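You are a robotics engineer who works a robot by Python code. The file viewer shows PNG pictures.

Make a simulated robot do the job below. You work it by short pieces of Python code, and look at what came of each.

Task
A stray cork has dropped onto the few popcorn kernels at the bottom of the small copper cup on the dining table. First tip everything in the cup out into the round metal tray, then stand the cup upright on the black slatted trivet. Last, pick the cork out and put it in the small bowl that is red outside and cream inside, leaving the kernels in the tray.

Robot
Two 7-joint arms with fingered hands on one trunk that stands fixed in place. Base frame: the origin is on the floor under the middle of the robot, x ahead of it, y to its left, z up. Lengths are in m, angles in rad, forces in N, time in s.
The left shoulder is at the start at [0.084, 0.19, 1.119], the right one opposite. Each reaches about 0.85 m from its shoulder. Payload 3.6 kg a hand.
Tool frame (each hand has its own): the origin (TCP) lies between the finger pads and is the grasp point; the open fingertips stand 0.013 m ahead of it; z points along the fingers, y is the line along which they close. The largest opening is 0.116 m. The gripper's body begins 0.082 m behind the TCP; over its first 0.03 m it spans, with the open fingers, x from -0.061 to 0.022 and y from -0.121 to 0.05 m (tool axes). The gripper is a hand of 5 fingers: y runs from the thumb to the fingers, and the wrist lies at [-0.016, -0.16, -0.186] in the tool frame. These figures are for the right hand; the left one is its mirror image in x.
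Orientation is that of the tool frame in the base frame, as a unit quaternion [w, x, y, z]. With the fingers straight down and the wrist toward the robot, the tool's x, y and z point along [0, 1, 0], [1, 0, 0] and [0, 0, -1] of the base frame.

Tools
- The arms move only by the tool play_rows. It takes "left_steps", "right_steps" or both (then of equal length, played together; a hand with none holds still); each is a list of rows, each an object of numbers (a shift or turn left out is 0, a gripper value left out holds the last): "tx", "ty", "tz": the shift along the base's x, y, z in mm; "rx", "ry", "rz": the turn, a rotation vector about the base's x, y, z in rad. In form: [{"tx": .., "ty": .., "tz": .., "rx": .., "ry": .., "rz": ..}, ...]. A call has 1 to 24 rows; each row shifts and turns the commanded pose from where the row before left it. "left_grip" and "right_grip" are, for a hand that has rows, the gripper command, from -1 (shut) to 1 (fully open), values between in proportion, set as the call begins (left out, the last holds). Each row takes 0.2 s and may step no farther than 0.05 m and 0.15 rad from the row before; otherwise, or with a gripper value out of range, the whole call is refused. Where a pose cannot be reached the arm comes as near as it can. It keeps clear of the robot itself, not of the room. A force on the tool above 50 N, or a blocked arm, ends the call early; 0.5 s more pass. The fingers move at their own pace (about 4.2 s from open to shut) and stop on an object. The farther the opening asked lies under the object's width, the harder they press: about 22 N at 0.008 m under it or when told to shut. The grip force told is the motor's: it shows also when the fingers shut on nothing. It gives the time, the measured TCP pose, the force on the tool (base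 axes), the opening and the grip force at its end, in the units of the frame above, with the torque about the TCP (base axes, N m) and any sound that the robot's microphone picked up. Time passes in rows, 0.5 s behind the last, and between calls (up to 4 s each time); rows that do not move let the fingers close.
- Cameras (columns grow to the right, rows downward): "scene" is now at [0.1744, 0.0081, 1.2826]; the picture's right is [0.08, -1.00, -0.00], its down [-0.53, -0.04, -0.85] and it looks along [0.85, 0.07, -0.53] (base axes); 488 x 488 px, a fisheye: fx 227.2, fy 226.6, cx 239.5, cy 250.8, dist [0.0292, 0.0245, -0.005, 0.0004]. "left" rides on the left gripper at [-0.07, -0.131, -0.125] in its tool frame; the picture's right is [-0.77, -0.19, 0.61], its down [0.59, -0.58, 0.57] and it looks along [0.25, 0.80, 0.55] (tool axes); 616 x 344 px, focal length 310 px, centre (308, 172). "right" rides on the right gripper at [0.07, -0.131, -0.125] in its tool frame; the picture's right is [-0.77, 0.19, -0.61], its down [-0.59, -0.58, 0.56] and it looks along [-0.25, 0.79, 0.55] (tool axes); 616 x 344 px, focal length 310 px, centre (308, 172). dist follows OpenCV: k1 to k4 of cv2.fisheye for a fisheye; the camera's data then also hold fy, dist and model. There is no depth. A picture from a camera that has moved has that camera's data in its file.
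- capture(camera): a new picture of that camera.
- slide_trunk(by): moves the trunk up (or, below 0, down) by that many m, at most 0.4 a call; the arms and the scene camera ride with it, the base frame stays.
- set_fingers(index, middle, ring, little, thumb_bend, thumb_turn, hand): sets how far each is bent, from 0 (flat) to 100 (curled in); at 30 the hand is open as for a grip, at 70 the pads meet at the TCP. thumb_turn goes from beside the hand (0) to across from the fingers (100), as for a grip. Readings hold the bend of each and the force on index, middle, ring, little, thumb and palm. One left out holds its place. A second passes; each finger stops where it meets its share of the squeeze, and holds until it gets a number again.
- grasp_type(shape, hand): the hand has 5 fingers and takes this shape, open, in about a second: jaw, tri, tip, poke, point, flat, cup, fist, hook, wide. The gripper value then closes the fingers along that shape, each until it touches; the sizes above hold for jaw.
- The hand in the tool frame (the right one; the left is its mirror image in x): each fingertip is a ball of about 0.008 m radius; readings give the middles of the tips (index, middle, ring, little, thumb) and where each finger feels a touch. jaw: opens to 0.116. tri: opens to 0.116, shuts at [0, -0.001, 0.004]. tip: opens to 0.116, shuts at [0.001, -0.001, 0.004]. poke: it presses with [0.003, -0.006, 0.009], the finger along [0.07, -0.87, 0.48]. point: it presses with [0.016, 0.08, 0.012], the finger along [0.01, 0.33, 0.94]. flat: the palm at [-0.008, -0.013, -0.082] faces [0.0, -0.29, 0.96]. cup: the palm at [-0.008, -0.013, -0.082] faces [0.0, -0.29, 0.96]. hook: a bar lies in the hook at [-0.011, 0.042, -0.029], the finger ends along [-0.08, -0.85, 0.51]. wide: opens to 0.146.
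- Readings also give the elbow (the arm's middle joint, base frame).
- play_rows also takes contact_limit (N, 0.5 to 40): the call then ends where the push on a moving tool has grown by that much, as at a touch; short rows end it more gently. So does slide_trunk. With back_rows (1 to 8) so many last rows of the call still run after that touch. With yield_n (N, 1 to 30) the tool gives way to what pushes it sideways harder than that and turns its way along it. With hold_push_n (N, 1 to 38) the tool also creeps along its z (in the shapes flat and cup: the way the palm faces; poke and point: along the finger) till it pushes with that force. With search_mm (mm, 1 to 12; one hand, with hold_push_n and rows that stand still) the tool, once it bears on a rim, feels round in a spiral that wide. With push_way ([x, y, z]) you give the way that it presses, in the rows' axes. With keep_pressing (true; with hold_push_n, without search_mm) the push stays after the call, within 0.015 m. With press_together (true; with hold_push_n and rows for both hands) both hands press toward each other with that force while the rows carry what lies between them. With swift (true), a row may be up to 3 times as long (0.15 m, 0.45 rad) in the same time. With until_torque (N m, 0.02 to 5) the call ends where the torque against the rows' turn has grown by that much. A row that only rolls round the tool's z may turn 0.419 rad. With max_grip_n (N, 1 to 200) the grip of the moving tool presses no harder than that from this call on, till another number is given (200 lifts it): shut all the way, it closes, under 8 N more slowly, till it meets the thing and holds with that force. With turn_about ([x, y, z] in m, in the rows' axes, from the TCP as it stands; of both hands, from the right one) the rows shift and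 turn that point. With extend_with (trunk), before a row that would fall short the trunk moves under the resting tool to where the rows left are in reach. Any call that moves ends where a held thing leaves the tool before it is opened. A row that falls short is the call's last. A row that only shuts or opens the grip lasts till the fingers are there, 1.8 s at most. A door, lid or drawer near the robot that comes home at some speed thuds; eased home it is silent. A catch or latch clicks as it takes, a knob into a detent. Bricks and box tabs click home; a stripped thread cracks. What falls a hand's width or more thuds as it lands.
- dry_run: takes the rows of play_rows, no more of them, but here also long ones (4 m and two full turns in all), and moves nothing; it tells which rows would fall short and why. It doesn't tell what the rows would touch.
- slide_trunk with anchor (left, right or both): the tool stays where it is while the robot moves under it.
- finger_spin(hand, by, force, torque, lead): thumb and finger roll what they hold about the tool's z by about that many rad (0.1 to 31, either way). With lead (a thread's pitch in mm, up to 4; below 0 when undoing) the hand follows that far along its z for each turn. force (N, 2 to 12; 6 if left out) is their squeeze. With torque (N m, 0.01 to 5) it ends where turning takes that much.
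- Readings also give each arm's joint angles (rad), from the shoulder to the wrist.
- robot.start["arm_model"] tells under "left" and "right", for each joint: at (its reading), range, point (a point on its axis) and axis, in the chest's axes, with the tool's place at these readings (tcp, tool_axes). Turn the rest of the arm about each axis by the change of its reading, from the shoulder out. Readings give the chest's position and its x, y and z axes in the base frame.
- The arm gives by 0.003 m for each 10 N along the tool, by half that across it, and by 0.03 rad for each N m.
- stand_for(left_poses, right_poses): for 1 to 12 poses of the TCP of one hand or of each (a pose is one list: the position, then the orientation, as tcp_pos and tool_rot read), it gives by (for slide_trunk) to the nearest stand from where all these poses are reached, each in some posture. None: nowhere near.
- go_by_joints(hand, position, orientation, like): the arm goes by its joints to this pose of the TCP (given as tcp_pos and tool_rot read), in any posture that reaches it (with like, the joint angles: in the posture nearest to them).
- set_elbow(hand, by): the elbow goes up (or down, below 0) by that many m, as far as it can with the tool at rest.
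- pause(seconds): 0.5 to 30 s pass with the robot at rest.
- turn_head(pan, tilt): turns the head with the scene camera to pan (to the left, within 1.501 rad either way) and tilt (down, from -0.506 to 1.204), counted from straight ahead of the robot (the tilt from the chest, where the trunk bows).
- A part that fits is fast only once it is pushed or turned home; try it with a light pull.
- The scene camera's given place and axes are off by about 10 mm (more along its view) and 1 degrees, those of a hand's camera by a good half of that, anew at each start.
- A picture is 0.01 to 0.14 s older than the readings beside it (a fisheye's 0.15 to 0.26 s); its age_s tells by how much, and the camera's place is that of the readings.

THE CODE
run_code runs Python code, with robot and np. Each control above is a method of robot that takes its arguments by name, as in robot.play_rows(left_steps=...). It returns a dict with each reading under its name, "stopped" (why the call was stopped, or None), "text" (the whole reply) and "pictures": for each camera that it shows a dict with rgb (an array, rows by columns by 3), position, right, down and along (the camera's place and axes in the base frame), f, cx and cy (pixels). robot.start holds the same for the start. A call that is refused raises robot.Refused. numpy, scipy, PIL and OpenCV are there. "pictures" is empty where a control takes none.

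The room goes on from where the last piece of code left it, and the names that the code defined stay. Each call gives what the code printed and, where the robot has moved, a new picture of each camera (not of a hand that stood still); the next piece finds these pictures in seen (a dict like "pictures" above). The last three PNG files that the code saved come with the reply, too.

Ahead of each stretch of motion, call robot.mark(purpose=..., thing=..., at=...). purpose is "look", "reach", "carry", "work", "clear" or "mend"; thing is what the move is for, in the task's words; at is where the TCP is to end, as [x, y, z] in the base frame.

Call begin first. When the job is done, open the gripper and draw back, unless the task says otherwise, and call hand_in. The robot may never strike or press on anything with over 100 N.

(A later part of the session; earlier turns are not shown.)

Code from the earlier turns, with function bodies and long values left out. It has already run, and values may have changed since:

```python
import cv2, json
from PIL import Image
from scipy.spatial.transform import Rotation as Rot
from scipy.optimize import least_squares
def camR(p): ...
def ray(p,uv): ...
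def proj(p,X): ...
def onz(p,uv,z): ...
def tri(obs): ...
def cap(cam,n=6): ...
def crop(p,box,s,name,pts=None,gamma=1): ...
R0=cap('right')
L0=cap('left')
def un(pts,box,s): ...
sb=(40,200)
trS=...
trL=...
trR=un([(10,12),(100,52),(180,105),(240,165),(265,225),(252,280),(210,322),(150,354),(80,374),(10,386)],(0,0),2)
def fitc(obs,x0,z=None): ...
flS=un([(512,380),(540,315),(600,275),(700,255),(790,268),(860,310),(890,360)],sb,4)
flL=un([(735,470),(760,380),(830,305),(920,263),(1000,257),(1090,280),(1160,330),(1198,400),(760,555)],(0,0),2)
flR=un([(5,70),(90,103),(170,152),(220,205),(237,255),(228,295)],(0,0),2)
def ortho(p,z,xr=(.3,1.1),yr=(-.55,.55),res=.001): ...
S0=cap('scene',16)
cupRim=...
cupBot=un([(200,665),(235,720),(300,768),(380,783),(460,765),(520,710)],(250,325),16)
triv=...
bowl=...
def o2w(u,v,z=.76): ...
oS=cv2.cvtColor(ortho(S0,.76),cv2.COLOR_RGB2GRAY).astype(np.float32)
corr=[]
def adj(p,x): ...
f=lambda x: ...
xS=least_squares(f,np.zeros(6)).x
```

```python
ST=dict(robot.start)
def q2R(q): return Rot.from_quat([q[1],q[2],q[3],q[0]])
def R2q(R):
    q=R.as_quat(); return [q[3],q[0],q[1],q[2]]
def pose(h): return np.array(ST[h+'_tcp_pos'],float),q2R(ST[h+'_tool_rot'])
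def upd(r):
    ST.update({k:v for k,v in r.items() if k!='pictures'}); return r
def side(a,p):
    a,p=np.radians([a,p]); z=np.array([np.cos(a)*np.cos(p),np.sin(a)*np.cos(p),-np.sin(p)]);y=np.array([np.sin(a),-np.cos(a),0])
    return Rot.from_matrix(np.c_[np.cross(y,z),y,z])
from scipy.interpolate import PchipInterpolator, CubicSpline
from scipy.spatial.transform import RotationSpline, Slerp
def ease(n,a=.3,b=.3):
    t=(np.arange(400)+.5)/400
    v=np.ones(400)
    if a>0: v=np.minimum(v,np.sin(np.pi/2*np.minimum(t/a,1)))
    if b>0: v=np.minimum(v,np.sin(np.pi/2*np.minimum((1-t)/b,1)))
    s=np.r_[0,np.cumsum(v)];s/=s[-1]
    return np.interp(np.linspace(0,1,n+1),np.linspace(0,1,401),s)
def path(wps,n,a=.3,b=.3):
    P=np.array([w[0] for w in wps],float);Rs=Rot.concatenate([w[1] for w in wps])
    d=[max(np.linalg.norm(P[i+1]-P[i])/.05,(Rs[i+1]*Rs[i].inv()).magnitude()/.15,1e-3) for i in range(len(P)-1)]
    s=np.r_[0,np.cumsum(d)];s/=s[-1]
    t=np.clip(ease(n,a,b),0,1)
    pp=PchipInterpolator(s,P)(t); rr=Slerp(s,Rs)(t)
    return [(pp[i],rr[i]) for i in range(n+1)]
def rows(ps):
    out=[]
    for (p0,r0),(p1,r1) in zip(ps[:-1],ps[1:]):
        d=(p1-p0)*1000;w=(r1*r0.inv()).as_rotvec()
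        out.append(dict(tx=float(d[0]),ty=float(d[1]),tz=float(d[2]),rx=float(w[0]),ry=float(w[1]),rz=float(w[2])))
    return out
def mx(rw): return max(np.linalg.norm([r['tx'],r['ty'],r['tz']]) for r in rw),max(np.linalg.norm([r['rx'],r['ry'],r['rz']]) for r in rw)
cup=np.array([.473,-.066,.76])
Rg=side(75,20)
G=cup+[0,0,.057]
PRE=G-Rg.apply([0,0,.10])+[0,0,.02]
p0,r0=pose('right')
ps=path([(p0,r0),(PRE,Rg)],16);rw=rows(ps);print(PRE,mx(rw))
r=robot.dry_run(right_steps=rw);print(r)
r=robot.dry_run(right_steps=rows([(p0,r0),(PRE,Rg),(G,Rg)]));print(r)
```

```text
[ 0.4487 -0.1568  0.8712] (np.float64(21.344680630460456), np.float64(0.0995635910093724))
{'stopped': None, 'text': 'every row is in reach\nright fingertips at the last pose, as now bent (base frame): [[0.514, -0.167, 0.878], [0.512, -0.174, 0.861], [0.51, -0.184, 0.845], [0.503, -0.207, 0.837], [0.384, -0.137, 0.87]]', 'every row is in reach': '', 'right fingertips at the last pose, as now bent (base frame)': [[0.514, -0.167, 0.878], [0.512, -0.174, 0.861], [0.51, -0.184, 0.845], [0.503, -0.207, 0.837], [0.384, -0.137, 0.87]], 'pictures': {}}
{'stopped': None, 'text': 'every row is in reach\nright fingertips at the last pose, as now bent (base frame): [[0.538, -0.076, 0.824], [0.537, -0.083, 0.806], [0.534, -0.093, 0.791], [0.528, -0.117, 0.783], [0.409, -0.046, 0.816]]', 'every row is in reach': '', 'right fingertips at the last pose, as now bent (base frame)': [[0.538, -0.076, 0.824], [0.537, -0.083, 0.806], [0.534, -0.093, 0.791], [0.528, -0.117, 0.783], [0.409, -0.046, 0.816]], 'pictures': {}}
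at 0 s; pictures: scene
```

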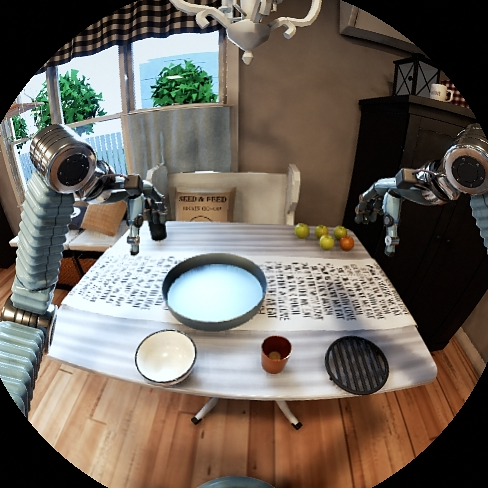

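```python
AM=robot.start['arm_model']
def fk(h,q):
    m=AM[h];R=np.eye(3);t=np.zeros(3);pts=[]
    for i in range(7):
        p=np.array(m['point'][i]);a=np.array(m['axis'][i]);a/=np.linalg.norm(a)
        pts.append(R@p+t)
        Ri=Rot.from_rotvec(a*(q[i]-m['at'][i])).as_matrix()
        t=R@(p-Ri@p)+t;R=R@Ri
    C=np.array(ST['chest axes']).T;c=np.array(ST['chest position'])
    return C@(R@m['tcp']+t)+c,Rot.from_matrix(C@R@np.array(m['tool_axes']).T),np.array(pts)@C.T+c
def ik(h,P,R,q0,w=.002):
    lo,hi=np.array(AM[h]['range']).T;q0=np.clip(q0,lo+1e-3,hi-1e-3)
    def f(q):
        p,r,_=fk(h,q);return np.r_[p-P,.3*(r*R.inv()).as_rotvec(),w*(q-q0)]
    s=least_squares(f,q0,bounds=(lo,hi));return s.x,np.linalg.norm(s.fun[:6])
print(fk('right',ST['right_joint angles'])[0])
c_t=Rg.inv().apply([0,0,1]); h_t=np.array([0,.743,.669])
tray=np.array([.728,.122])
def pourR(a,d,th):
    d=np.radians(d);ax=np.array([-np.sin(d),np.cos(d),0])
    return Rot.from_rotvec(ax*np.radians(th))*side(a,20)
for a,d in [(75,100),(70,90),(75,90),(65,75),(80,90)]:
    print('a,d',a,d)
    dv=np.array([np.cos(np.radians(d)),np.sin(np.radians(d)),0])
    lip_t=side(a,20).inv().apply(dv*.036+[0,0,.023])
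    q,e=ik('right',G,Rg,np.array(ST['right_joint angles']))
    W=[(p0,r0),(PRE,Rg),(G,Rg)]
    for th,lz in [(0,.93),(40,.87),(70,.81),(90,.795),(110,.79),(125,.79)]:
        R=pourR(a,d,th);P=np.r_[tray-dv[:2]*.04,lz]-R.apply(lip_t)
        q,e=ik('right',P,R,q);pts=fk('right',q)[2];W.append((P,R))
        print(th,P,'q',q.round(2),round(e,4),'elb',pts[3].round(2),'wr',pts[5].round(2),'cam',(P+R.apply([.07,-.131,-.125])).round(3),'thumb',(P+R.apply([0,-.042,.004]))[2].round(3),(P+R.apply([0,-.065,-.03]))[2].round(3))
    print(robot.dry_run(right_steps=rows(W))['text'][:300])
```

```text
[ 0.5539 -0.2408  1.1035]
a,d 75 100
0 [0.7412 0.0472 0.907 ] q [ 0.76 -0.03  0.    1.4   0.34 -0.67  1.  ] 0.0 elb [ 0.27 -0.15  0.87] wr [ 0.54 -0.09  0.96] cam [ 0.59  -0.009  1.016] thumb 0.906 0.917
40 [0.7423 0.0409 0.8755] q [ 0.81  0.   -0.18  1.41 -0.11 -0.81  0.86] 0.0 elb [ 0.28 -0.15  0.88] wr [ 0.53 -0.04  0.97] cam [0.578 0.06  0.978] thumb 0.861 0.882
70 [0.7408 0.0492 0.836 ] q [ 0.85 -0.02 -0.37  1.27 -0.5  -0.86  0.82] 0.0 elb [ 0.29 -0.14  0.88] wr [0.52 0.02 0.94] cam [0.569 0.112 0.901] thumb 0.816 0.838
90 [0.7389 0.06   0.831 ] q [ 0.91 -0.05 -0.5   1.15 -0.72 -0.93  0.78] 0.0 elb [ 0.3  -0.12  0.9 ] wr [0.51 0.07 0.93] cam [0.564 0.139 0.86 ] thumb 0.81 0.829
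110 [0.7366 0.0734 0.8317] q [ 1.   -0.1  -0.64  0.96 -0.89 -1.01  0.73] 0.0 elb [ 0.3  -0.1   0.92] wr [0.5  0.11 0.91] cam [0.561 0.156 0.822] thumb 0.812 0.826
125 [0.7346 0.0844 0.8327] q [ 1.08 -0.16 -0.73  0.76 -0.99 -1.05  0.7 ] 0.0 elb [ 0.31 -0.07  0.93] wr [0.5  0.14 0.88] cam [0.56  0.161 0.795] thumb 0.816 0.825
every row is in reach
right fingertips at the last pose, as now bent (base frame): [[0.793, 0.112, 0.846], [0.793, 0.1, 0.861], [0.789, 0.093, 0.878], [0.778, 0.097, 0.901], [0.679, 0.054, 0.808]]
a,d 70 90
0 [0.728 0.046 0.907] q [ 0.7  -0.15  0.05  1.5   0.14 -0.69  1.06] 0.0 elb [ 0.25 -0.12  0.86] wr [ 0.52 -0.07  0.96] cam [0.573 0.003 1.016] thumb 0.906 0.917
40 [0.728  0.0396 0.8755] q [ 0.79 -0.1  -0.14  1.47 -0.29 -0.94  0.91] 0.0 elb [ 0.27 -0.12  0.87] wr [ 0.52 -0.02  0.99] cam [0.573 0.076 0.986] thumb 0.863 0.886
70 [0.728  0.0481 0.836 ] q [ 0.88 -0.11 -0.33  1.25 -0.61 -1.04  0.86] 0.0 elb [ 0.29 -0.11  0.89] wr [0.52 0.05 0.96] cam [0.573 0.135 0.914] thumb 0.819 0.843
90 [0.728 0.059 0.831] q [ 1.   -0.15 -0.45  1.03 -0.77 -1.13  0.82] 0.0 elb [ 0.3  -0.09  0.92] wr [0.52 0.11 0.95] cam [0.573 0.168 0.874] thumb 0.813 0.835
110 [0.728  0.0727 0.8317] q [ 1.17 -0.24 -0.55  0.67 -0.89 -1.18  0.8 ] 0.0 elb [ 0.31 -0.05  0.96] wr [0.52 0.16 0.92] cam [0.573 0.189 0.835] thumb 0.815 0.832
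125 [0.728  0.0838 0.8327] q [ 1.39 -0.37 -0.69  0.19 -0.87 -1.14  0.89] 0.008 elb [0.31 0.   1.01] wr [0.51 0.18 0.9 ] cam [0.573 0.197 0.806] thumb 0.819 0.83
right hand would fall short: row 8 (row 8: the arm is stretched; short by 0.004 m and 0.087 rad; the last pose is in reach with the trunk moved by -0.05 m; with extend_with the robot looks for a place from which the rows are in reach)
right fingertips at the last pose, as now bent (base frame): [[0.
a,d 75 90
0 [0.728 0.046 0.907] q [ 0.72 -0.05 -0.    1.47  0.32 -0.69  1.  ] 0.0 elb [ 0.26 -0.15  0.86] wr [ 0.53 -0.09  0.96] cam [ 0.577 -0.01   1.016] thumb 0.906 0.917
40 [0.728  0.0396 0.8755] q [ 0.84 -0.   -0.19  1.46 -0.12 -1.    0.9 ] 0.0 elb [ 0.29 -0.15  0.88] wr [ 0.53 -0.03  1.  ] cam [0.577 0.066 0.995] thumb 0.865 0.89
70 [0.728  0.0481 0.836 ] q [ 0.95 -0.03 -0.4   1.25 -0.42 -1.13  0.85] 0.0 elb [ 0.31 -0.13  0.91] wr [0.53 0.05 0.98] cam [0.577 0.131 0.926] thumb 0.822 0.849
90 [0.728 0.059 0.831] q [ 1.08 -0.1  -0.53  1.01 -0.57 -1.22  0.8 ] 0.0 elb [ 0.32 -0.09  0.94] wr [0.53 0.11 0.96] cam [0.577 0.168 0.887] thumb 0.816 0.841
110 [0.728  0.0727 0.8317] q [ 1.27 -0.23 -0.64  0.59 -0.68 -1.23  0.79] 0.0 elb [ 0.33 -0.04  0.98] wr [0.53 0.16 0.94] cam [0.577 0.194 0.848] thumb 0.819 0.838
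125 [0.728  0.0838 0.8327] q [ 1.44 -0.35 -0.85  0.19 -0.58 -1.18  0.83] 0.0149 elb [0.31 0.01 1.02] wr [0.52 0.19 0.92] cam [0.577 0.205 0.817] thumb 0.822 0.835
right hand would fall short: row 8 (row 8: the arm is stretched; short by 0.007 m and 0.157 rad; the last pose is in reach with the trunk moved by -0.05 m; with extend_with the robot looks for a place from which the rows are in reach)
right fingertips at the last pose, as now bent (base frame): [[0.
a,d 65 75
0 [0.7083 0.0486 0.907 ] q [ 0.63 -0.29  0.07  1.6  -0.06 -0.7   1.09] 0.0 elb [ 0.22 -0.09  0.85] wr [ 0.49 -0.05  0.96] cam [0.55  0.019 1.016] thumb 0.906 0.917
40 [0.7067 0.0424 0.8755] q [ 0.8  -0.25 -0.06  1.51 -0.47 -1.12  0.94] 0.0 elb [ 0.26 -0.08  0.88] wr [0.5  0.01 1.01] cam [0.571 0.096 1.003] thumb 0.867 0.894
70 [0.7089 0.0506 0.836 ] q [ 1.   -0.25 -0.2   1.13 -0.71 -1.28  0.91] 0.0 elb [ 0.29 -0.07  0.92] wr [0.52 0.09 0.99] cam [0.589 0.164 0.938] thumb 0.825 0.855
90 [0.7117 0.0611 0.831 ] q [ 1.27 -0.29 -0.26  0.65 -0.8  -1.34  0.94] 0.0 elb [ 0.32 -0.03  0.98] wr [0.54 0.16 0.98] cam [0.599 0.204 0.9  ] thumb 0.82 0.847
110 [0.7152 0.0744 0.8317] q [ 1.52 -0.35 -0.54  0.19 -0.58 -1.33  0.95] 0.0304 elb [0.32 0.01 1.04] wr [0.53 0.19 0.96] cam [0.607 0.233 0.86 ] thumb 0.822 0.844
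125 [0.7181 0.0851 0.8327] q [ 1.54 -0.35 -1.1   0.19 -0.12 -1.41  0.84] 0.0612 elb [0.31 0.01 1.03] wr [0.52 0.2  0.95] cam [0.611 0.247 0.827] thumb 0.824 0.84
right hand would fall short: row 7, 8 (row 7: the arm is stretched; short by 0.01 m and 0.244 rad; no clear posture reaches the last pose from here; with extend_with the robot looks for a place from which the rows are in reach)
right fingertips at the last pose, as now bent (base frame): [[0.784, 0.
a,d 80 90
0 [0.728 0.046 0.907] q [ 0.75  0.05 -0.05  1.42  0.52 -0.69  0.93] 0.0 elb [ 0.27 -0.18  0.87] wr [ 0.54 -0.1   0.96] cam [ 0.583 -0.023  1.016] thumb 0.906 0.917
40 [0.728  0.0396 0.8755] q [ 0.89  0.09 -0.24  1.44  0.05 -1.04  0.9 ] 0.0 elb [ 0.31 -0.17  0.9 ] wr [ 0.54 -0.04  1.01] cam [0.583 0.056 1.003] thumb 0.867 0.894
70 [0.728  0.0481 0.836 ] q [ 1.02  0.04 -0.47  1.22 -0.24 -1.19  0.84] 0.0 elb [ 0.33 -0.14  0.92] wr [0.54 0.04 0.99] cam [0.583 0.126 0.938] thumb 0.825 0.855
90 [0.728 0.059 0.831] q [ 1.16 -0.05 -0.61  0.97 -0.38 -1.28  0.79] 0.0 elb [ 0.34 -0.1   0.96] wr [0.54 0.11 0.98] cam [0.583 0.168 0.9  ] thumb 0.82 0.847
110 [0.728  0.0727 0.8317] q [ 1.4  -0.24 -0.71  0.43 -0.47 -1.23  0.8 ] 0.0001 elb [ 0.33 -0.03  1.01] wr [0.54 0.17 0.96] cam [0.583 0.198 0.86 ] thumb 0.822 0.844
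125 [0.728  0.0838 0.8327] q [ 1.49 -0.34 -1.    0.19 -0.32 -1.21  0.77] 0.0229 elb [0.31 0.01 1.03] wr [0.52 0.19 0.94] cam [0.583 0.212 0.827] thumb 0.824 0.84
right hand would fall short: row 8 (row 8: the arm is stretched; short by 0.01 m and 0.227 rad; no clear posture reaches the last pose from here; it does with the tool turned by [0.349, -0.175, 0.349] rad about the base axes; with extend_with the robot looks for a place from which the rows are in re
at 0 s; pictures: scene
```

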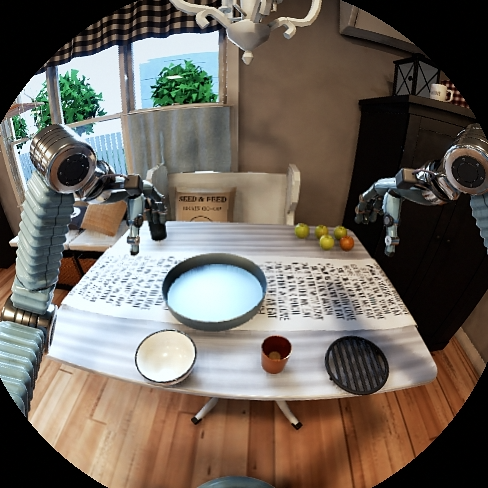

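```python
h_t/=np.linalg.norm(h_t); l_t=np.cross([1,0,0],h_t)
Bt=Rot.from_matrix(np.c_[h_t,l_t,[1,0,0]])   # hand frame (fwd,left,up) in tool
def handR(az,e,roll):
    return Rot.from_euler('ZYX',np.radians([az,e,-roll]))*Bt.inv()
print('grasp az,e,-roll',(Rg*Bt).as_euler('ZYX',degrees=True))
u1=np.array([0,1.,0]);u2=np.cross(c_t,u1)
ang=np.linspace(0,2*np.pi,72,endpoint=False)
rim_t=c_t*.023+.036*(np.outer(np.cos(ang),u1)+np.outer(np.sin(ang),u2))
for az in (25,35):
    q,e_=ik('right',G,Rg,np.array(ST['right_joint angles']));print('az',az,q)
    W=[(p0,r0),(PRE,Rg),(G,Rg)]
    for e,roll,lz in [(15,15,.93),(20,50,.87),(25,85,.81),(28,110,.79),(30,130,.79),(32,150,.79),(32,160,.795)]:
        R=handR(az,e,roll);c=R.apply(c_t);rm=R.apply(rim_t);lip=rm[rm[:,2].argmin()]
        P=np.r_[.73,.07,lz]-lip
        q,e_=ik('right',P,R,q);pts=fk('right',q)[2];W.append((P,R))
        print(roll,'tilt',np.degrees(np.arccos(c[2])).round(),'dir',np.degrees(np.arctan2(c[1],c[0])).round(),P.round(3),'q',q.round(2),'elb',pts[3].round(2),'wr',pts[5].round(2),'cam',(P+R.apply([.07,-.131,-.125])).round(3),'th',(P+R.apply([0,-.042,.004]))[2].round(3),'idx',(P+R.apply([.009,.042,.005]))[2].round(3),(P+R.apply([.015,.07,-.02]))[2].round(3))
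    print(robot.dry_run(right_steps=rows(W))['text'][:300])
```

```text
grasp az,e,-roll [ 25.2347  13.2297 -15.1353]
az 25 [-0.1793  0.1556 -0.1199  2.2049  0.6512 -0.5931  0.7894]
15 tilt 2.0 dir 21.0 [0.695 0.058 0.908] q [ 0.65 -0.11 -0.02  1.62  0.22 -0.8   1.04] elb [ 0.24 -0.13  0.85] wr [ 0.49 -0.07  0.96] cam [0.548 0.003 1.022] th 0.908 idx 0.914 0.928
50 tilt 34.0 dir 109.0 [0.745 0.03  0.871] q [ 0.83  0.16 -0.19  1.35  0.35 -0.72  0.67] elb [ 0.3  -0.2   0.89] wr [ 0.55 -0.09  0.97] cam [0.584 0.011 0.979] th 0.858 idx 0.882 0.911
85 tilt 66.0 dir 119.0 [0.748 0.039 0.834] q [ 0.94  0.26 -0.45  1.24  0.34 -0.7   0.35] elb [ 0.32 -0.22  0.92] wr [ 0.57 -0.07  0.96] cam [0.575 0.035 0.921] th 0.818 idx 0.842 0.874
110 tilt 88.0 dir 129.0 [0.744 0.05  0.825] q [ 1.03  0.31 -0.63  1.22  0.34 -0.73  0.11] elb [ 0.34 -0.22  0.94] wr [ 0.57 -0.04  0.97] cam [0.563 0.04  0.893] th 0.813 idx 0.826 0.854
130 tilt 104.0 dir 140.0 [0.741 0.061 0.83 ] q [ 1.12  0.34 -0.78  1.22  0.36 -0.77 -0.08] elb [ 0.36 -0.22  0.96] wr [ 0.56 -0.01  0.98] cam [0.556 0.038 0.885] th 0.824 idx 0.824 0.844
150 tilt 117.0 dir 154.0 [0.734 0.07  0.833] q [ 1.19  0.36 -0.92  1.24  0.39 -0.8  -0.29] elb [ 0.37 -0.21  0.98] wr [0.55 0.01 0.99] cam [0.55  0.027 0.879] th 0.834 idx 0.818 0.827
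160 tilt 124.0 dir 163.0 [0.729 0.07  0.838] q [ 1.21  0.39 -0.98  1.29  0.39 -0.82 -0.38] elb [ 0.37 -0.22  0.99] wr [0.54 0.01 0.99] cam [0.547 0.017 0.879] th 0.844 idx 0.819 0.823
every row is in reach
right fingertips at the last pose, as now bent (base frame): [[0.754, 0.126, 0.815], [0.765, 0.124, 0.83], [0.773, 0.124, 0.847], [0.769, 0.132, 0.871], [0.704, 0.007, 0.849]]
az 35 [-0.1793  0.1556 -0.1199  2.2049  0.6512 -0.5931  0.7894]
15 tilt 2.0 dir 31.0 [0.698 0.052 0.908] q [ 0.71  0.09 -0.08  1.52  0.6  -0.78  0.92] elb [ 0.26 -0.19  0.86] wr [ 0.52 -0.11  0.96] cam [ 0.562 -0.028  1.022] th 0.908 idx 0.914 0.928
50 tilt 34.0 dir 119.0 [0.751 0.033 0.871] q [ 0.92  0.27 -0.26  1.2   0.78 -0.65  0.38] elb [ 0.32 -0.22  0.91] wr [ 0.59 -0.12  0.97] cam [ 0.597 -0.014  0.979] th 0.858 idx 0.882 0.911
85 tilt 66.0 dir 129.0 [0.753 0.043 0.834] q [ 1.02  0.33 -0.5   1.11  0.76 -0.6  -0.  ] elb [ 0.34 -0.23  0.94] wr [ 0.59 -0.09  0.96] cam [0.583 0.008 0.921] th 0.818 idx 0.842 0.874
110 tilt 88.0 dir 139.0 [0.747 0.053 0.825] q [ 1.08  0.37 -0.67  1.13  0.71 -0.61 -0.22] elb [ 0.35 -0.23  0.96] wr [ 0.59 -0.06  0.97] cam [0.571 0.012 0.893] th 0.813 idx 0.826 0.854
130 tilt 104.0 dir 150.0 [0.742 0.063 0.83 ] q [ 1.14  0.39 -0.79  1.17  0.68 -0.64 -0.39] elb [ 0.36 -0.23  0.97] wr [ 0.58 -0.04  0.98] cam [0.564 0.008 0.885] th 0.824 idx 0.824 0.844
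150 tilt 117.0 dir 164.0 [0.734 0.07  0.833] q [ 1.19  0.43 -0.93  1.22  0.65 -0.66 -0.57] elb [ 0.37 -0.23  0.99] wr [ 0.57 -0.02  0.99] cam [ 0.56  -0.003  0.879] th 0.834 idx 0.818 0.827
160 tilt 124.0 dir 173.0 [0.729 0.069 0.838] q [ 1.21  0.46 -0.98  1.28  0.63 -0.67 -0.66] elb [ 0.37 -0.24  0.99] wr [ 0.56 -0.02  0.99] cam [ 0.559 -0.014  0.879] th 0.844 idx 0.819 0.823
every row is in reach
right fingertips at the last pose, as now bent (base frame): [[0.744, 0.129, 0.815], [0.755, 0.129, 0.83], [0.762, 0.131, 0.847], [0.757, 0.138, 0.871], [0.715, 0.004, 0.849]]
at 0 s; pictures: scene
```

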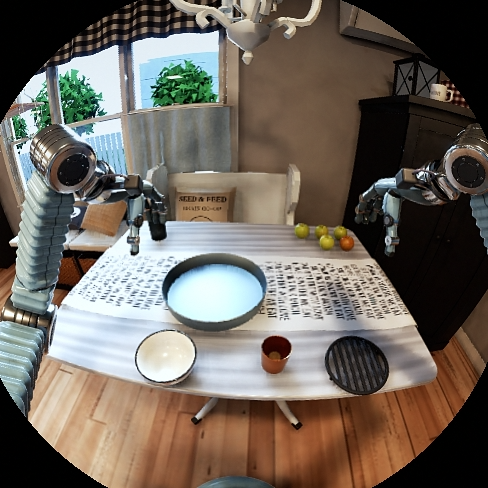

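```python
def show(r,h):
    print('stopped',r['stopped'])
    for k in r:
        if k.startswith(h+'_') or (k not in('text','pictures','stopped') and not k.startswith(('left_','right_'))): print(k,r[k])
def go(h,wps,n,a=.3,b=.3,**kw):
    rw=rows(path([pose(h)]+wps,n,a,b)); m=mx(rw); assert m[0]<50 and m[1]<.15,m
    r=upd(robot.play_rows(**{h+'_steps':rw},**kw)); show(r,h); return r
robot.mark(purpose='reach',thing='small copper cup',at=G.tolist())
r=go('right',[(PRE,Rg)],14)
R1=cap('right');S1=cap('scene')
def circ(c,rad,z,n=36):
    a=np.linspace(0,2*np.pi,n,endpoint=False);return np.c_[c[0]+rad*np.cos(a),c[1]+rad*np.sin(a),np.full(n,z)]
crop(R1,(0,0,616,344),2,'a.png',proj(R1,np.r_[circ(cup,.036,.84),circ(cup,.0275,.76)]))
```

```text
stopped None
t 3.3
right_tcp_pos [0.4462, -0.1554, 0.8702]
right_tool_rot [-0.35, 0.649, 0.499, 0.455]
right_wrist_force [0.2, 0.4, -0.3]
right_wrist_torque [0.01, 0.01, -0.02]
right_gripper_width 0.116
right_finger_force 0.0
right_shape jaw
right_bend [30.0, 30.0, 30.0, 30.0, 30.0, 98.0]
right_finger forces [0.0, 0.1, 0.1, 0.0, 0.1, 0.0]
right_fingertips [[0.0088, 0.0659, 0.0053], [-0.0096, 0.0663, 0.0047], [-0.028, 0.0655, -0.0002], [-0.0436, 0.0659, -0.0196], [0.0003, -0.0678, 0.0042]]
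right_joint angles [-0.257, 0.445, 0.106, 2.354, 0.932, -0.627, 0.892]
right_elbow [-0.0338, -0.3313, 0.8453]
right joints allow a turn about the tool's z of [3.142, -0.175]
trunk travel left (down, up) [-0.307, 0.455]
chest position [0.0476, -0.0, 1.1145]
chest axes [[0.9881, 0.0, -0.1538], [0.0, 1.0, 0.0], [0.1538, 0.0, 0.9881]]
head pan, tilt [0.08, 0.557]
at 3 s; pictures: scene, right, a.png
```

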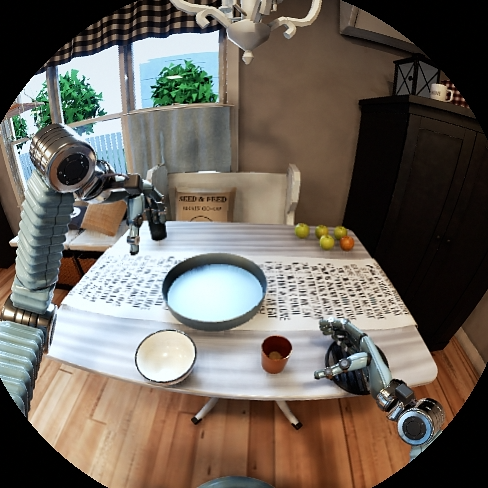

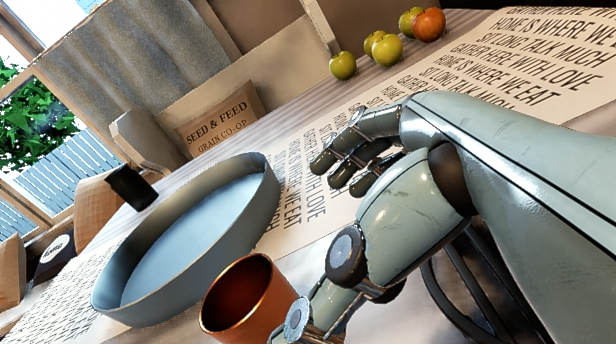

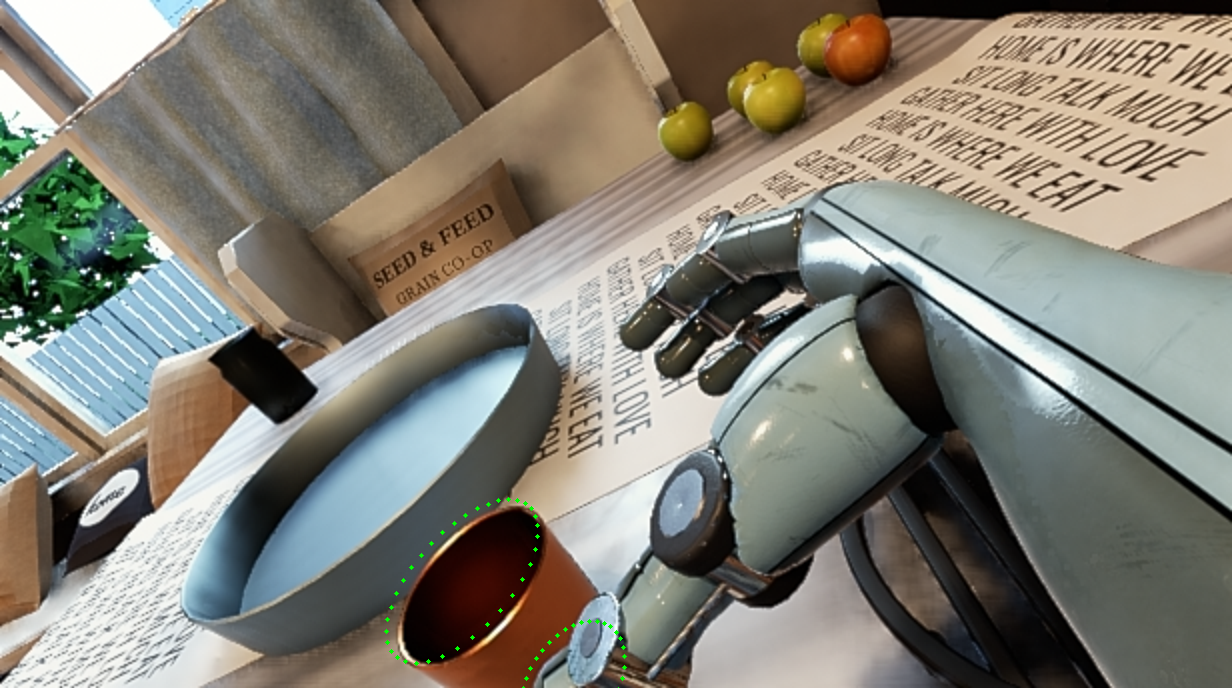

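```python
SA=adj(S0,xS)
cupR1=un([(398,635),(404,600),(430,560),(470,524),(510,505),(535,512),(543,540),(532,580),(505,622),(465,655),(425,667),(405,657)],(0,0),2)
print(fitc([(SA,cupRim),(R1,cupR1)],[.47,-.06,.036,.84]))
for z in (.83,.835,.84): print(z,fitc([(R1,cupR1)],[.47,-.06,.036],z))
trR1=un([(181,600),(195,550),(250,478),(330,395),(420,333),(490,305),(525,308),(531,345),(500,405),(440,475),(360,550),(280,603),(215,624)],(0,0),2)
print(fitc([(R1,trR1),(R0,trR),(L0,trL)],[.7,.1,.15,.8]),fitc([(R1,trR1),(R0,trR)],[.7,.1,.15,.8]))
for a,b in [((564,239),(685,131)),((604,325),(775,100)),((180,519),(617,444)),((140,477),(576,458))]:
    print(tri([(R0,un(a,(0,0),2)),(R1,un(b,(0,0),2))]))
P,R=pose('right');tips=P+R.apply(ST['right_fingertips'])
crop(R1,(0,0,616,344),2,'a.png',proj(R1,tips))
crop(S1,(300,300,400,400),10,'b.png',proj(adj(S1,xS),tips))
o1=ortho(R1,.76);o0=ortho(R0,.76)
Image.fromarray(np.dstack([o0[...,0],o1[...,0],o1[...,0]])).save('c.png')
```

```text
(array([ 0.4764, -0.065 ,  0.0361,  0.8333]), np.float64(0.0007366843153385257))
0.83 (array([ 0.4797, -0.0612,  0.0368]), np.float64(0.0005848335146620439))
0.835 (array([ 0.4737, -0.0663,  0.0355]), np.float64(0.0005652999971382502))
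0.84 (array([ 0.4676, -0.0714,  0.0343]), np.float64(0.0005457664796143913))
(array([0.7323, 0.1215, 0.1726, 0.8119]), np.float64(0.004070709243225757)) (array([0.7362, 0.1231, 0.1741, 0.8108]), np.float64(0.004615861536998505))
(array([ 1.171 , -0.2431,  0.7939]), [array([1. , 0.6]), array([-1. ,  0.8])])
(array([ 1.0674, -0.3449,  0.7916]), [array([1.5, 1. ]), array([-1.7,  1.4])])
(array([ 0.6203, -0.109 ,  0.7655]), [array([-10. ,  -1.3]), array([ 6.5, -5.8])])
(array([ 0.6334, -0.0734,  0.7609]), [array([-8.9, -1.2]), array([ 5.4, -4.8])])
at 3 s; pictures: a.png, b.png, c.png
```

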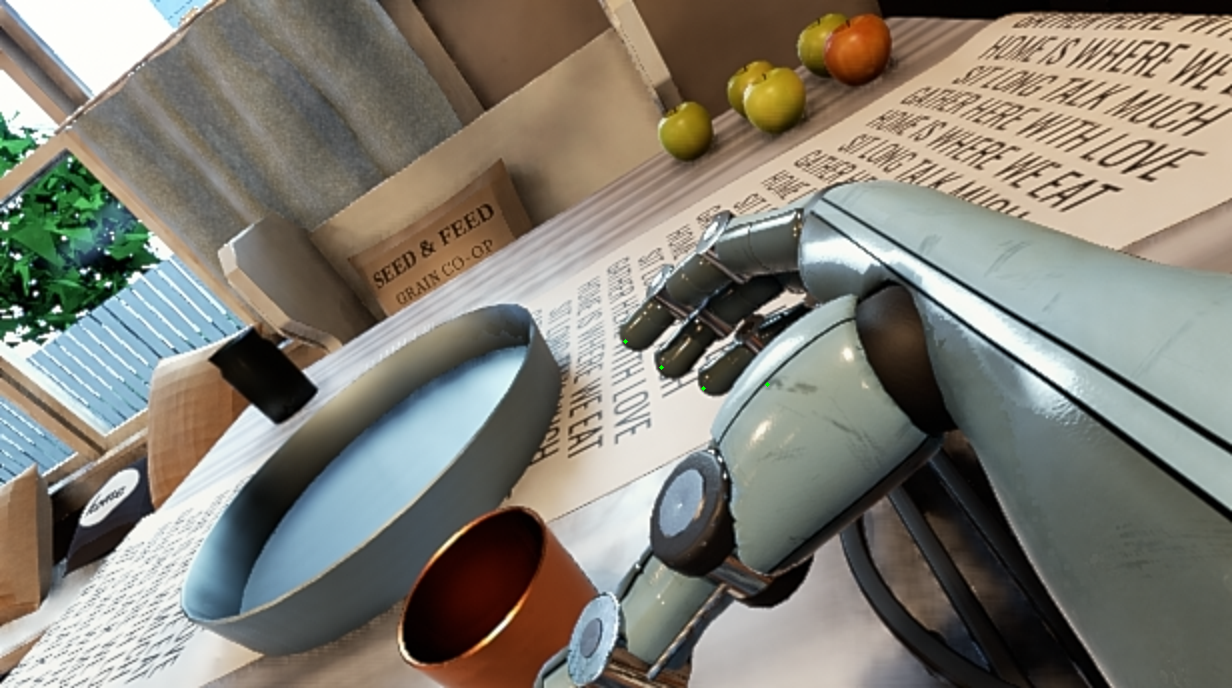

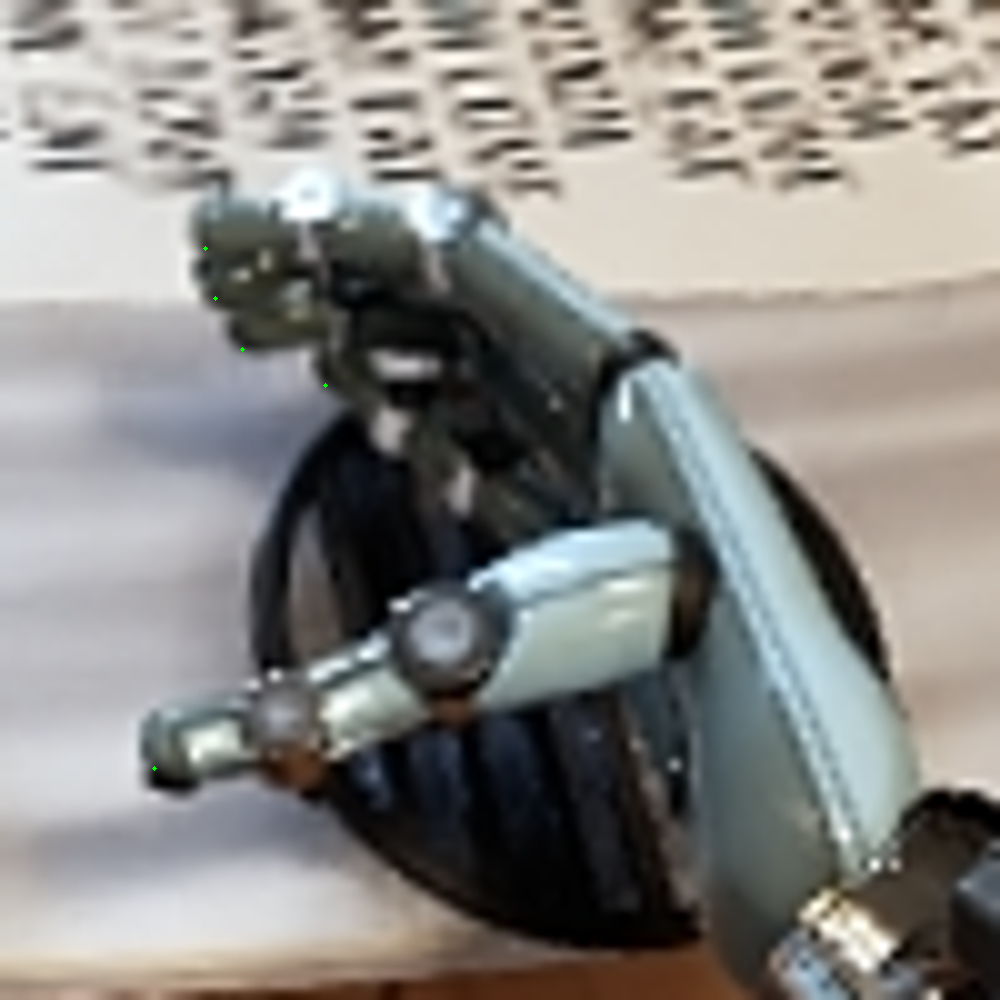

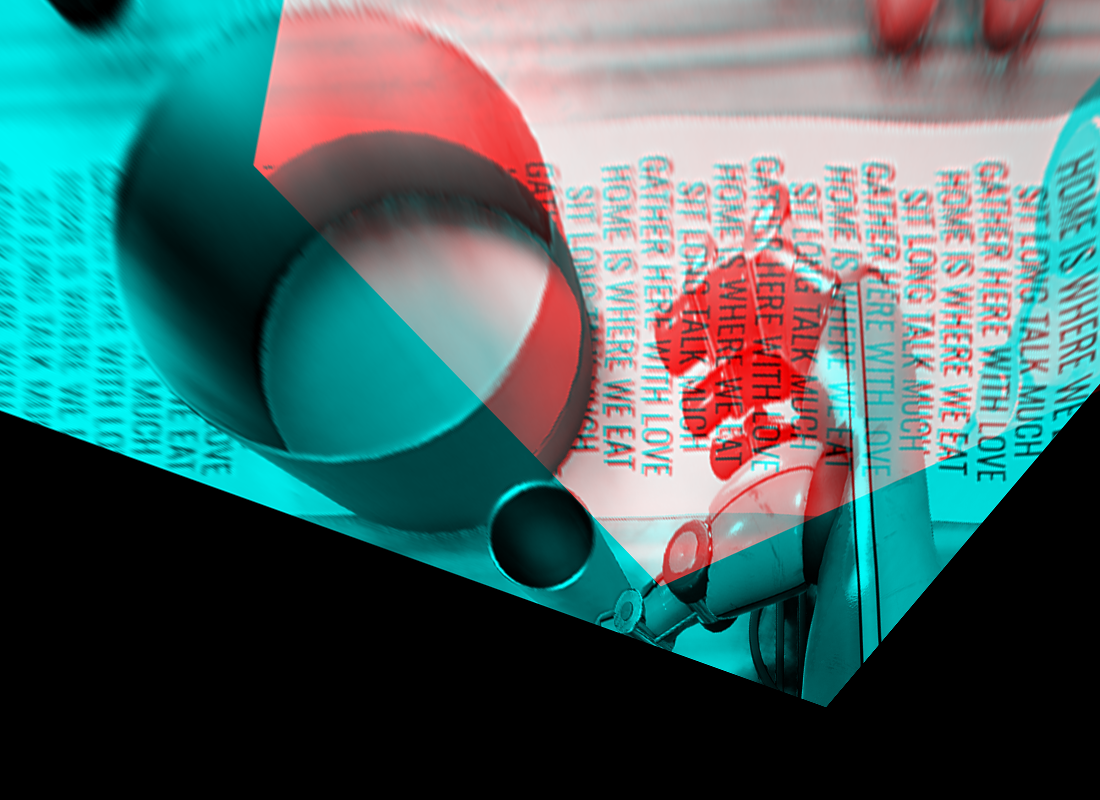

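```python
def gray(a): return cv2.cvtColor(a,cv2.COLOR_RGB2GRAY).astype(np.float32)
def match(pa,pb,cs,blur=1,h=45,w=45,rg=12,pb_raw=None):
    oa=cv2.GaussianBlur(gray(ortho(pa,.76)),(0,0),blur);ob=gray(ortho(pb,.76));out=[]
    oa-=cv2.GaussianBlur(oa,(0,0),12);ob-=cv2.GaussianBlur(ob,(0,0),12)
    for u,v in cs:
        m=cv2.matchTemplate(ob[v-h-rg:v+h+rg,u-w-rg:u+w+rg],oa[v-h:v+h,u-w:u+w],cv2.TM_CCOEFF_NORMED)
        _,s,_,l=cv2.minMaxLoc(m);du,dv=l[0]-rg,l[1]-rg
        print((u,v,du,dv,round(s,2)),end=' ')
        if s>.4: out.append((proj(pa,o2w(u,v))[0],proj(pb,o2w(u+du,v+dv))[0]))
    print();return out
V={'S0':('S',S0),'S1':('S',S1),'R0':('R',R0),'R1':('R',R1),'L0':('L',L0)}
M=[('R0','R1',match(R0,R1,[(640,200),(630,430),(690,200),(870,200),(950,210)],h=35,w=30)),
   ('R0','L0',match(R0,L0,[(680,220),(740,210)])),
   ('R0','S0',match(R0,SA,[(650,220),(650,420),(760,220),(760,420),(880,220),(880,420),(960,250)],2)),
   ('L0','S0',match(L0,SA,[(170,220),(195,380),(680,220)],2,w=30))]
FT=[('R1',tips[:3],un([(637,333),(671,361),(713,381)],(0,0),2)),('S1',tips[[0,4]],un([(218,222),(170,750)],(300,300),10))]
PL,RL=pose('left');tl=PL+RL.apply(ST['left_fingertips'])
FT.append(('L0',tl[:2],un([(601,334),(566,363)],(0,0),2)))
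t0=p0+r0.apply(ST['right_fingertips'])
FT.append(('S0',np.array([tl[4],t0[4]]),un([(378,205),(1399,209)],sb,4)))
def resid(x):
    C={'S':x[:6],'R':x[6:12],'L':x[12:18]};zt=x[18];tr=x[19:23];cp=x[23:28]
    W={k:adj(p,C[c]) for k,(c,p) in V.items()};out=[]
    for a,b,ms in M:
        for ua,ub in ms: out.append((proj(W[b],onz(W[a],ua,zt))[0]-ub)/.8)
    for k,X,uv in FT: out.append((proj(W[k],X)-uv).ravel()/1.2)
    for k,uv in [('S0',trS),('L0',trL),('R0',trR),('R1',trR1)]: out.append((np.linalg.norm(onz(W[k],uv,tr[3])[:,:2]-tr[:2],axis=1)-tr[2])/.004)
    for k,uv in [('S0',cupRim),('R1',cupR1)]: out.append((np.linalg.norm(onz(W[k],uv,cp[3])[:,:2]-cp[:2],axis=1)-cp[2])/.002)
    out.append((np.linalg.norm(onz(W['S0'],cupBot,zt)[:,:2]-cp[:2],axis=1)-cp[4])/.002)
    out+= [x[:3]/.007,x[3:6]/.012,x[6:9]/.004,x[9:12]/.007,x[12:15]/.004,x[15:18]/.007]
    return np.concatenate(out)
s=least_squares(resid,np.r_[xS,np.zeros(12),.76,.728,.122,.17,.816,.475,-.065,.036,.835,.028]);BA=s.x
print(BA[:18].reshape(3,6),BA[18:],np.sqrt(np.mean(s.fun**2)))
CC={'scene':BA[:6],'right':BA[6:12],'left':BA[12:18]}
SA=adj(S0,CC['scene'])
print('triv',fitc([(SA,triv)],[.48,-.28,.09],.78),'bowl',fitc([(SA,bowl)],[.48,.2,.08],.83))
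```

```text
(640, 200, 6, 4, 0.69) (630, 430, 4, 3, 0.95) (690, 200, 6, 4, 0.76) (870, 200, 5, 4, 0.76) (950, 210, 6, 4, 0.79) 
(680, 220, 1, 7, 0.93) (740, 210, 0, 7, 0.87) 
(650, 220, -2, 2, 0.37) (650, 420, -1, 0, 0.74) (760, 220, -4, 1, 0.36) (760, 420, -2, 0, 0.65) (880, 220, -5, 0, 0.42) (880, 420, -3, -1, 0.71) (960, 250, -6, 0, 0.44) 
(170, 220, -1, -2, 0.51) (195, 380, 0, -1, 0.42) (680, 220, -3, -5, 0.37) 
[[-0.002  -0.0028 -0.0034 -0.0106  0.0216  0.0022]
 [-0.0048  0.0003 -0.0005 -0.0084  0.0018  0.0017]
 [ 0.0008 -0.0007  0.001  -0.0008  0.0001  0.0029]] [ 0.7582  0.7286  0.1221  0.1709  0.8119  0.4717 -0.0617  0.0357  0.8361  0.029 ] 0.4836724727973802
triv (array([ 0.4549, -0.2825,  0.0877]), np.float64(0.0013892083431495603)) bowl (array([0.4331, 0.1932, 0.0722]), np.float64(0.00037726454236272194))
at 3 s; pictures: none, as the robot has not moved
```

```python
cup=np.array([.4725,-.063,.758])
G=np.array([cup[0],cup[1],.813])+np.array([np.cos(np.radians(75)),np.sin(np.radians(75)),0])*.002
robot.mark(purpose='reach',thing='small copper cup',at=G.tolist())
r=go('right',[(G,Rg)],7,right_grip=.75)
Z=dict(tx=0,ty=0,tz=0,rx=0,ry=0,rz=0)
if r['stopped'] is None and np.linalg.norm(r['right_wrist_force'])<3 and max(r['right_finger forces'])<.6:
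    r=upd(robot.play_rows(right_steps=[Z],right_grip=-1,max_grip_n=14));show(r,'right')
```

```text
stopped None
t 5.2
right_tcp_pos [0.4764, -0.0628, 0.8141]
right_tool_rot [-0.349, 0.649, 0.499, 0.456]
right_wrist_force [0.2, -0.1, 0.1]
right_wrist_torque [-0.01, 0.01, 0.0]
right_gripper_width 0.1011
right_finger_force 0.1
right_shape jaw
right_bend [35.0, 35.0, 35.0, 35.0, 35.0, 98.0]
right_finger forces [0.0, 0.0, 0.0, 0.1, 0.0, 0.1]
right_fingertips [[0.0093, 0.0588, 0.0039], [-0.0099, 0.0584, 0.0047], [-0.0286, 0.0587, -0.0008], [-0.0436, 0.0625, -0.0167], [0.0009, -0.0592, 0.0041]]
right_joint angles [-0.161, 0.208, -0.157, 2.19, 0.593, -0.553, 0.88]
right_elbow [-0.0018, -0.253, 0.8116]
right joints allow a turn about the tool's z of [0.524, -5.411]
trunk travel left (down, up) [-0.307, 0.455]
chest position [0.0475, -0.0, 1.1148]
chest axes [[0.9882, 0.0, -0.1535], [0.0, 1.0, 0.0], [0.1535, 0.0, 0.9882]]
head pan, tilt [0.08, 0.557]
stopped None
t 7.3
right_tcp_pos [0.4763, -0.0631, 0.814]
right_tool_rot [-0.348, 0.65, 0.499, 0.455]
right_wrist_force [0.0, 0.3, -0.2]
right_mean force [-0.05, 0.0, -0.06]
right_wrist_torque [0.01, -0.04, -0.02]
right_gripper_width 0.0781
right_finger_force 14.1
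right_shape jaw
right_bend [49.0, 50.0, 52.0, 52.0, 40.0, 99.0]
right_finger forces [4.4, 3.5, 0.7, 0.0, 8.1, 0.0]
right_fingertips [[0.0092, 0.0386, 0.0045], [-0.01, 0.0365, 0.0051], [-0.0266, 0.0353, -0.0006], [-0.0445, 0.037, -0.0159], [-0.0001, -0.0498, 0.0047]]
right_touch [[0.0087, 0.0332, 0.0054], [-0.01, 0.0315, 0.005], [-0.0267, 0.0283, 0.0003], None, [0.0038, -0.0339, -0.0092]]
right_joint angles [-0.161, 0.208, -0.157, 2.192, 0.595, -0.553, 0.88]
right_elbow [-0.0036, -0.2533, 0.8106]
right joints allow a turn about the tool's z of [0.524, -5.411]
trunk travel left (down, up) [-0.307, 0.455]
chest position [0.0475, 0.0001, 1.1148]
chest axes [[0.9881, 0.0, -0.1535], [0.0, 1.0, -0.0001], [0.1535, 0.0001, 0.9881]]
head pan, tilt [0.08, 0.557]
at 7 s; pictures: scene, right
```

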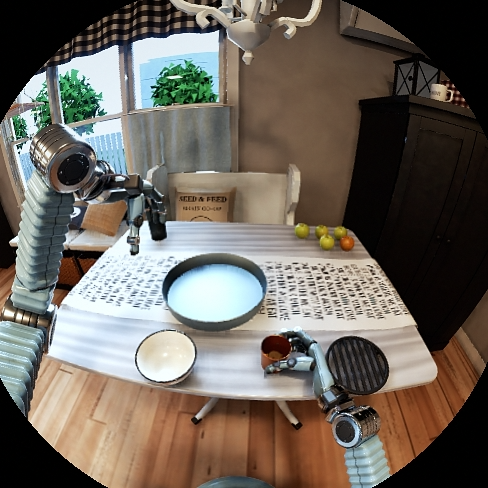

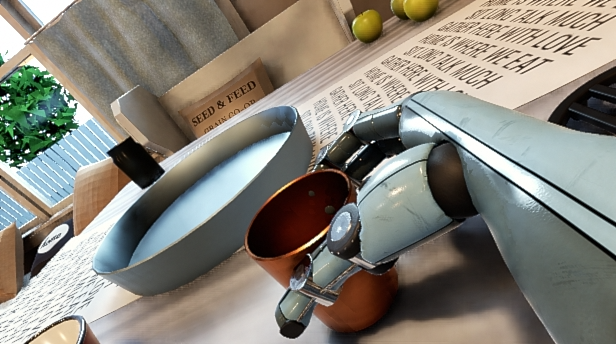

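```python
def capc(c,n=6): return adj(cap(c,n),CC[c])
R2=capc('right');S2=capc('scene')
Pg,Rgm=pose('right')
tc=Pg+Rgm.apply([t for t in ST['right_touch'] if t is not None])
pts=np.r_[circ(cup,.036,.836),circ(cup,.029,.758),tc]
crop(R2,(200,90,460,344),4,'a.png',proj(R2,pts));crop(S2,(245,315,345,400),10,'b.png',proj(S2,pts))
```

```text
at 12 s; pictures: a.png, b.png
```

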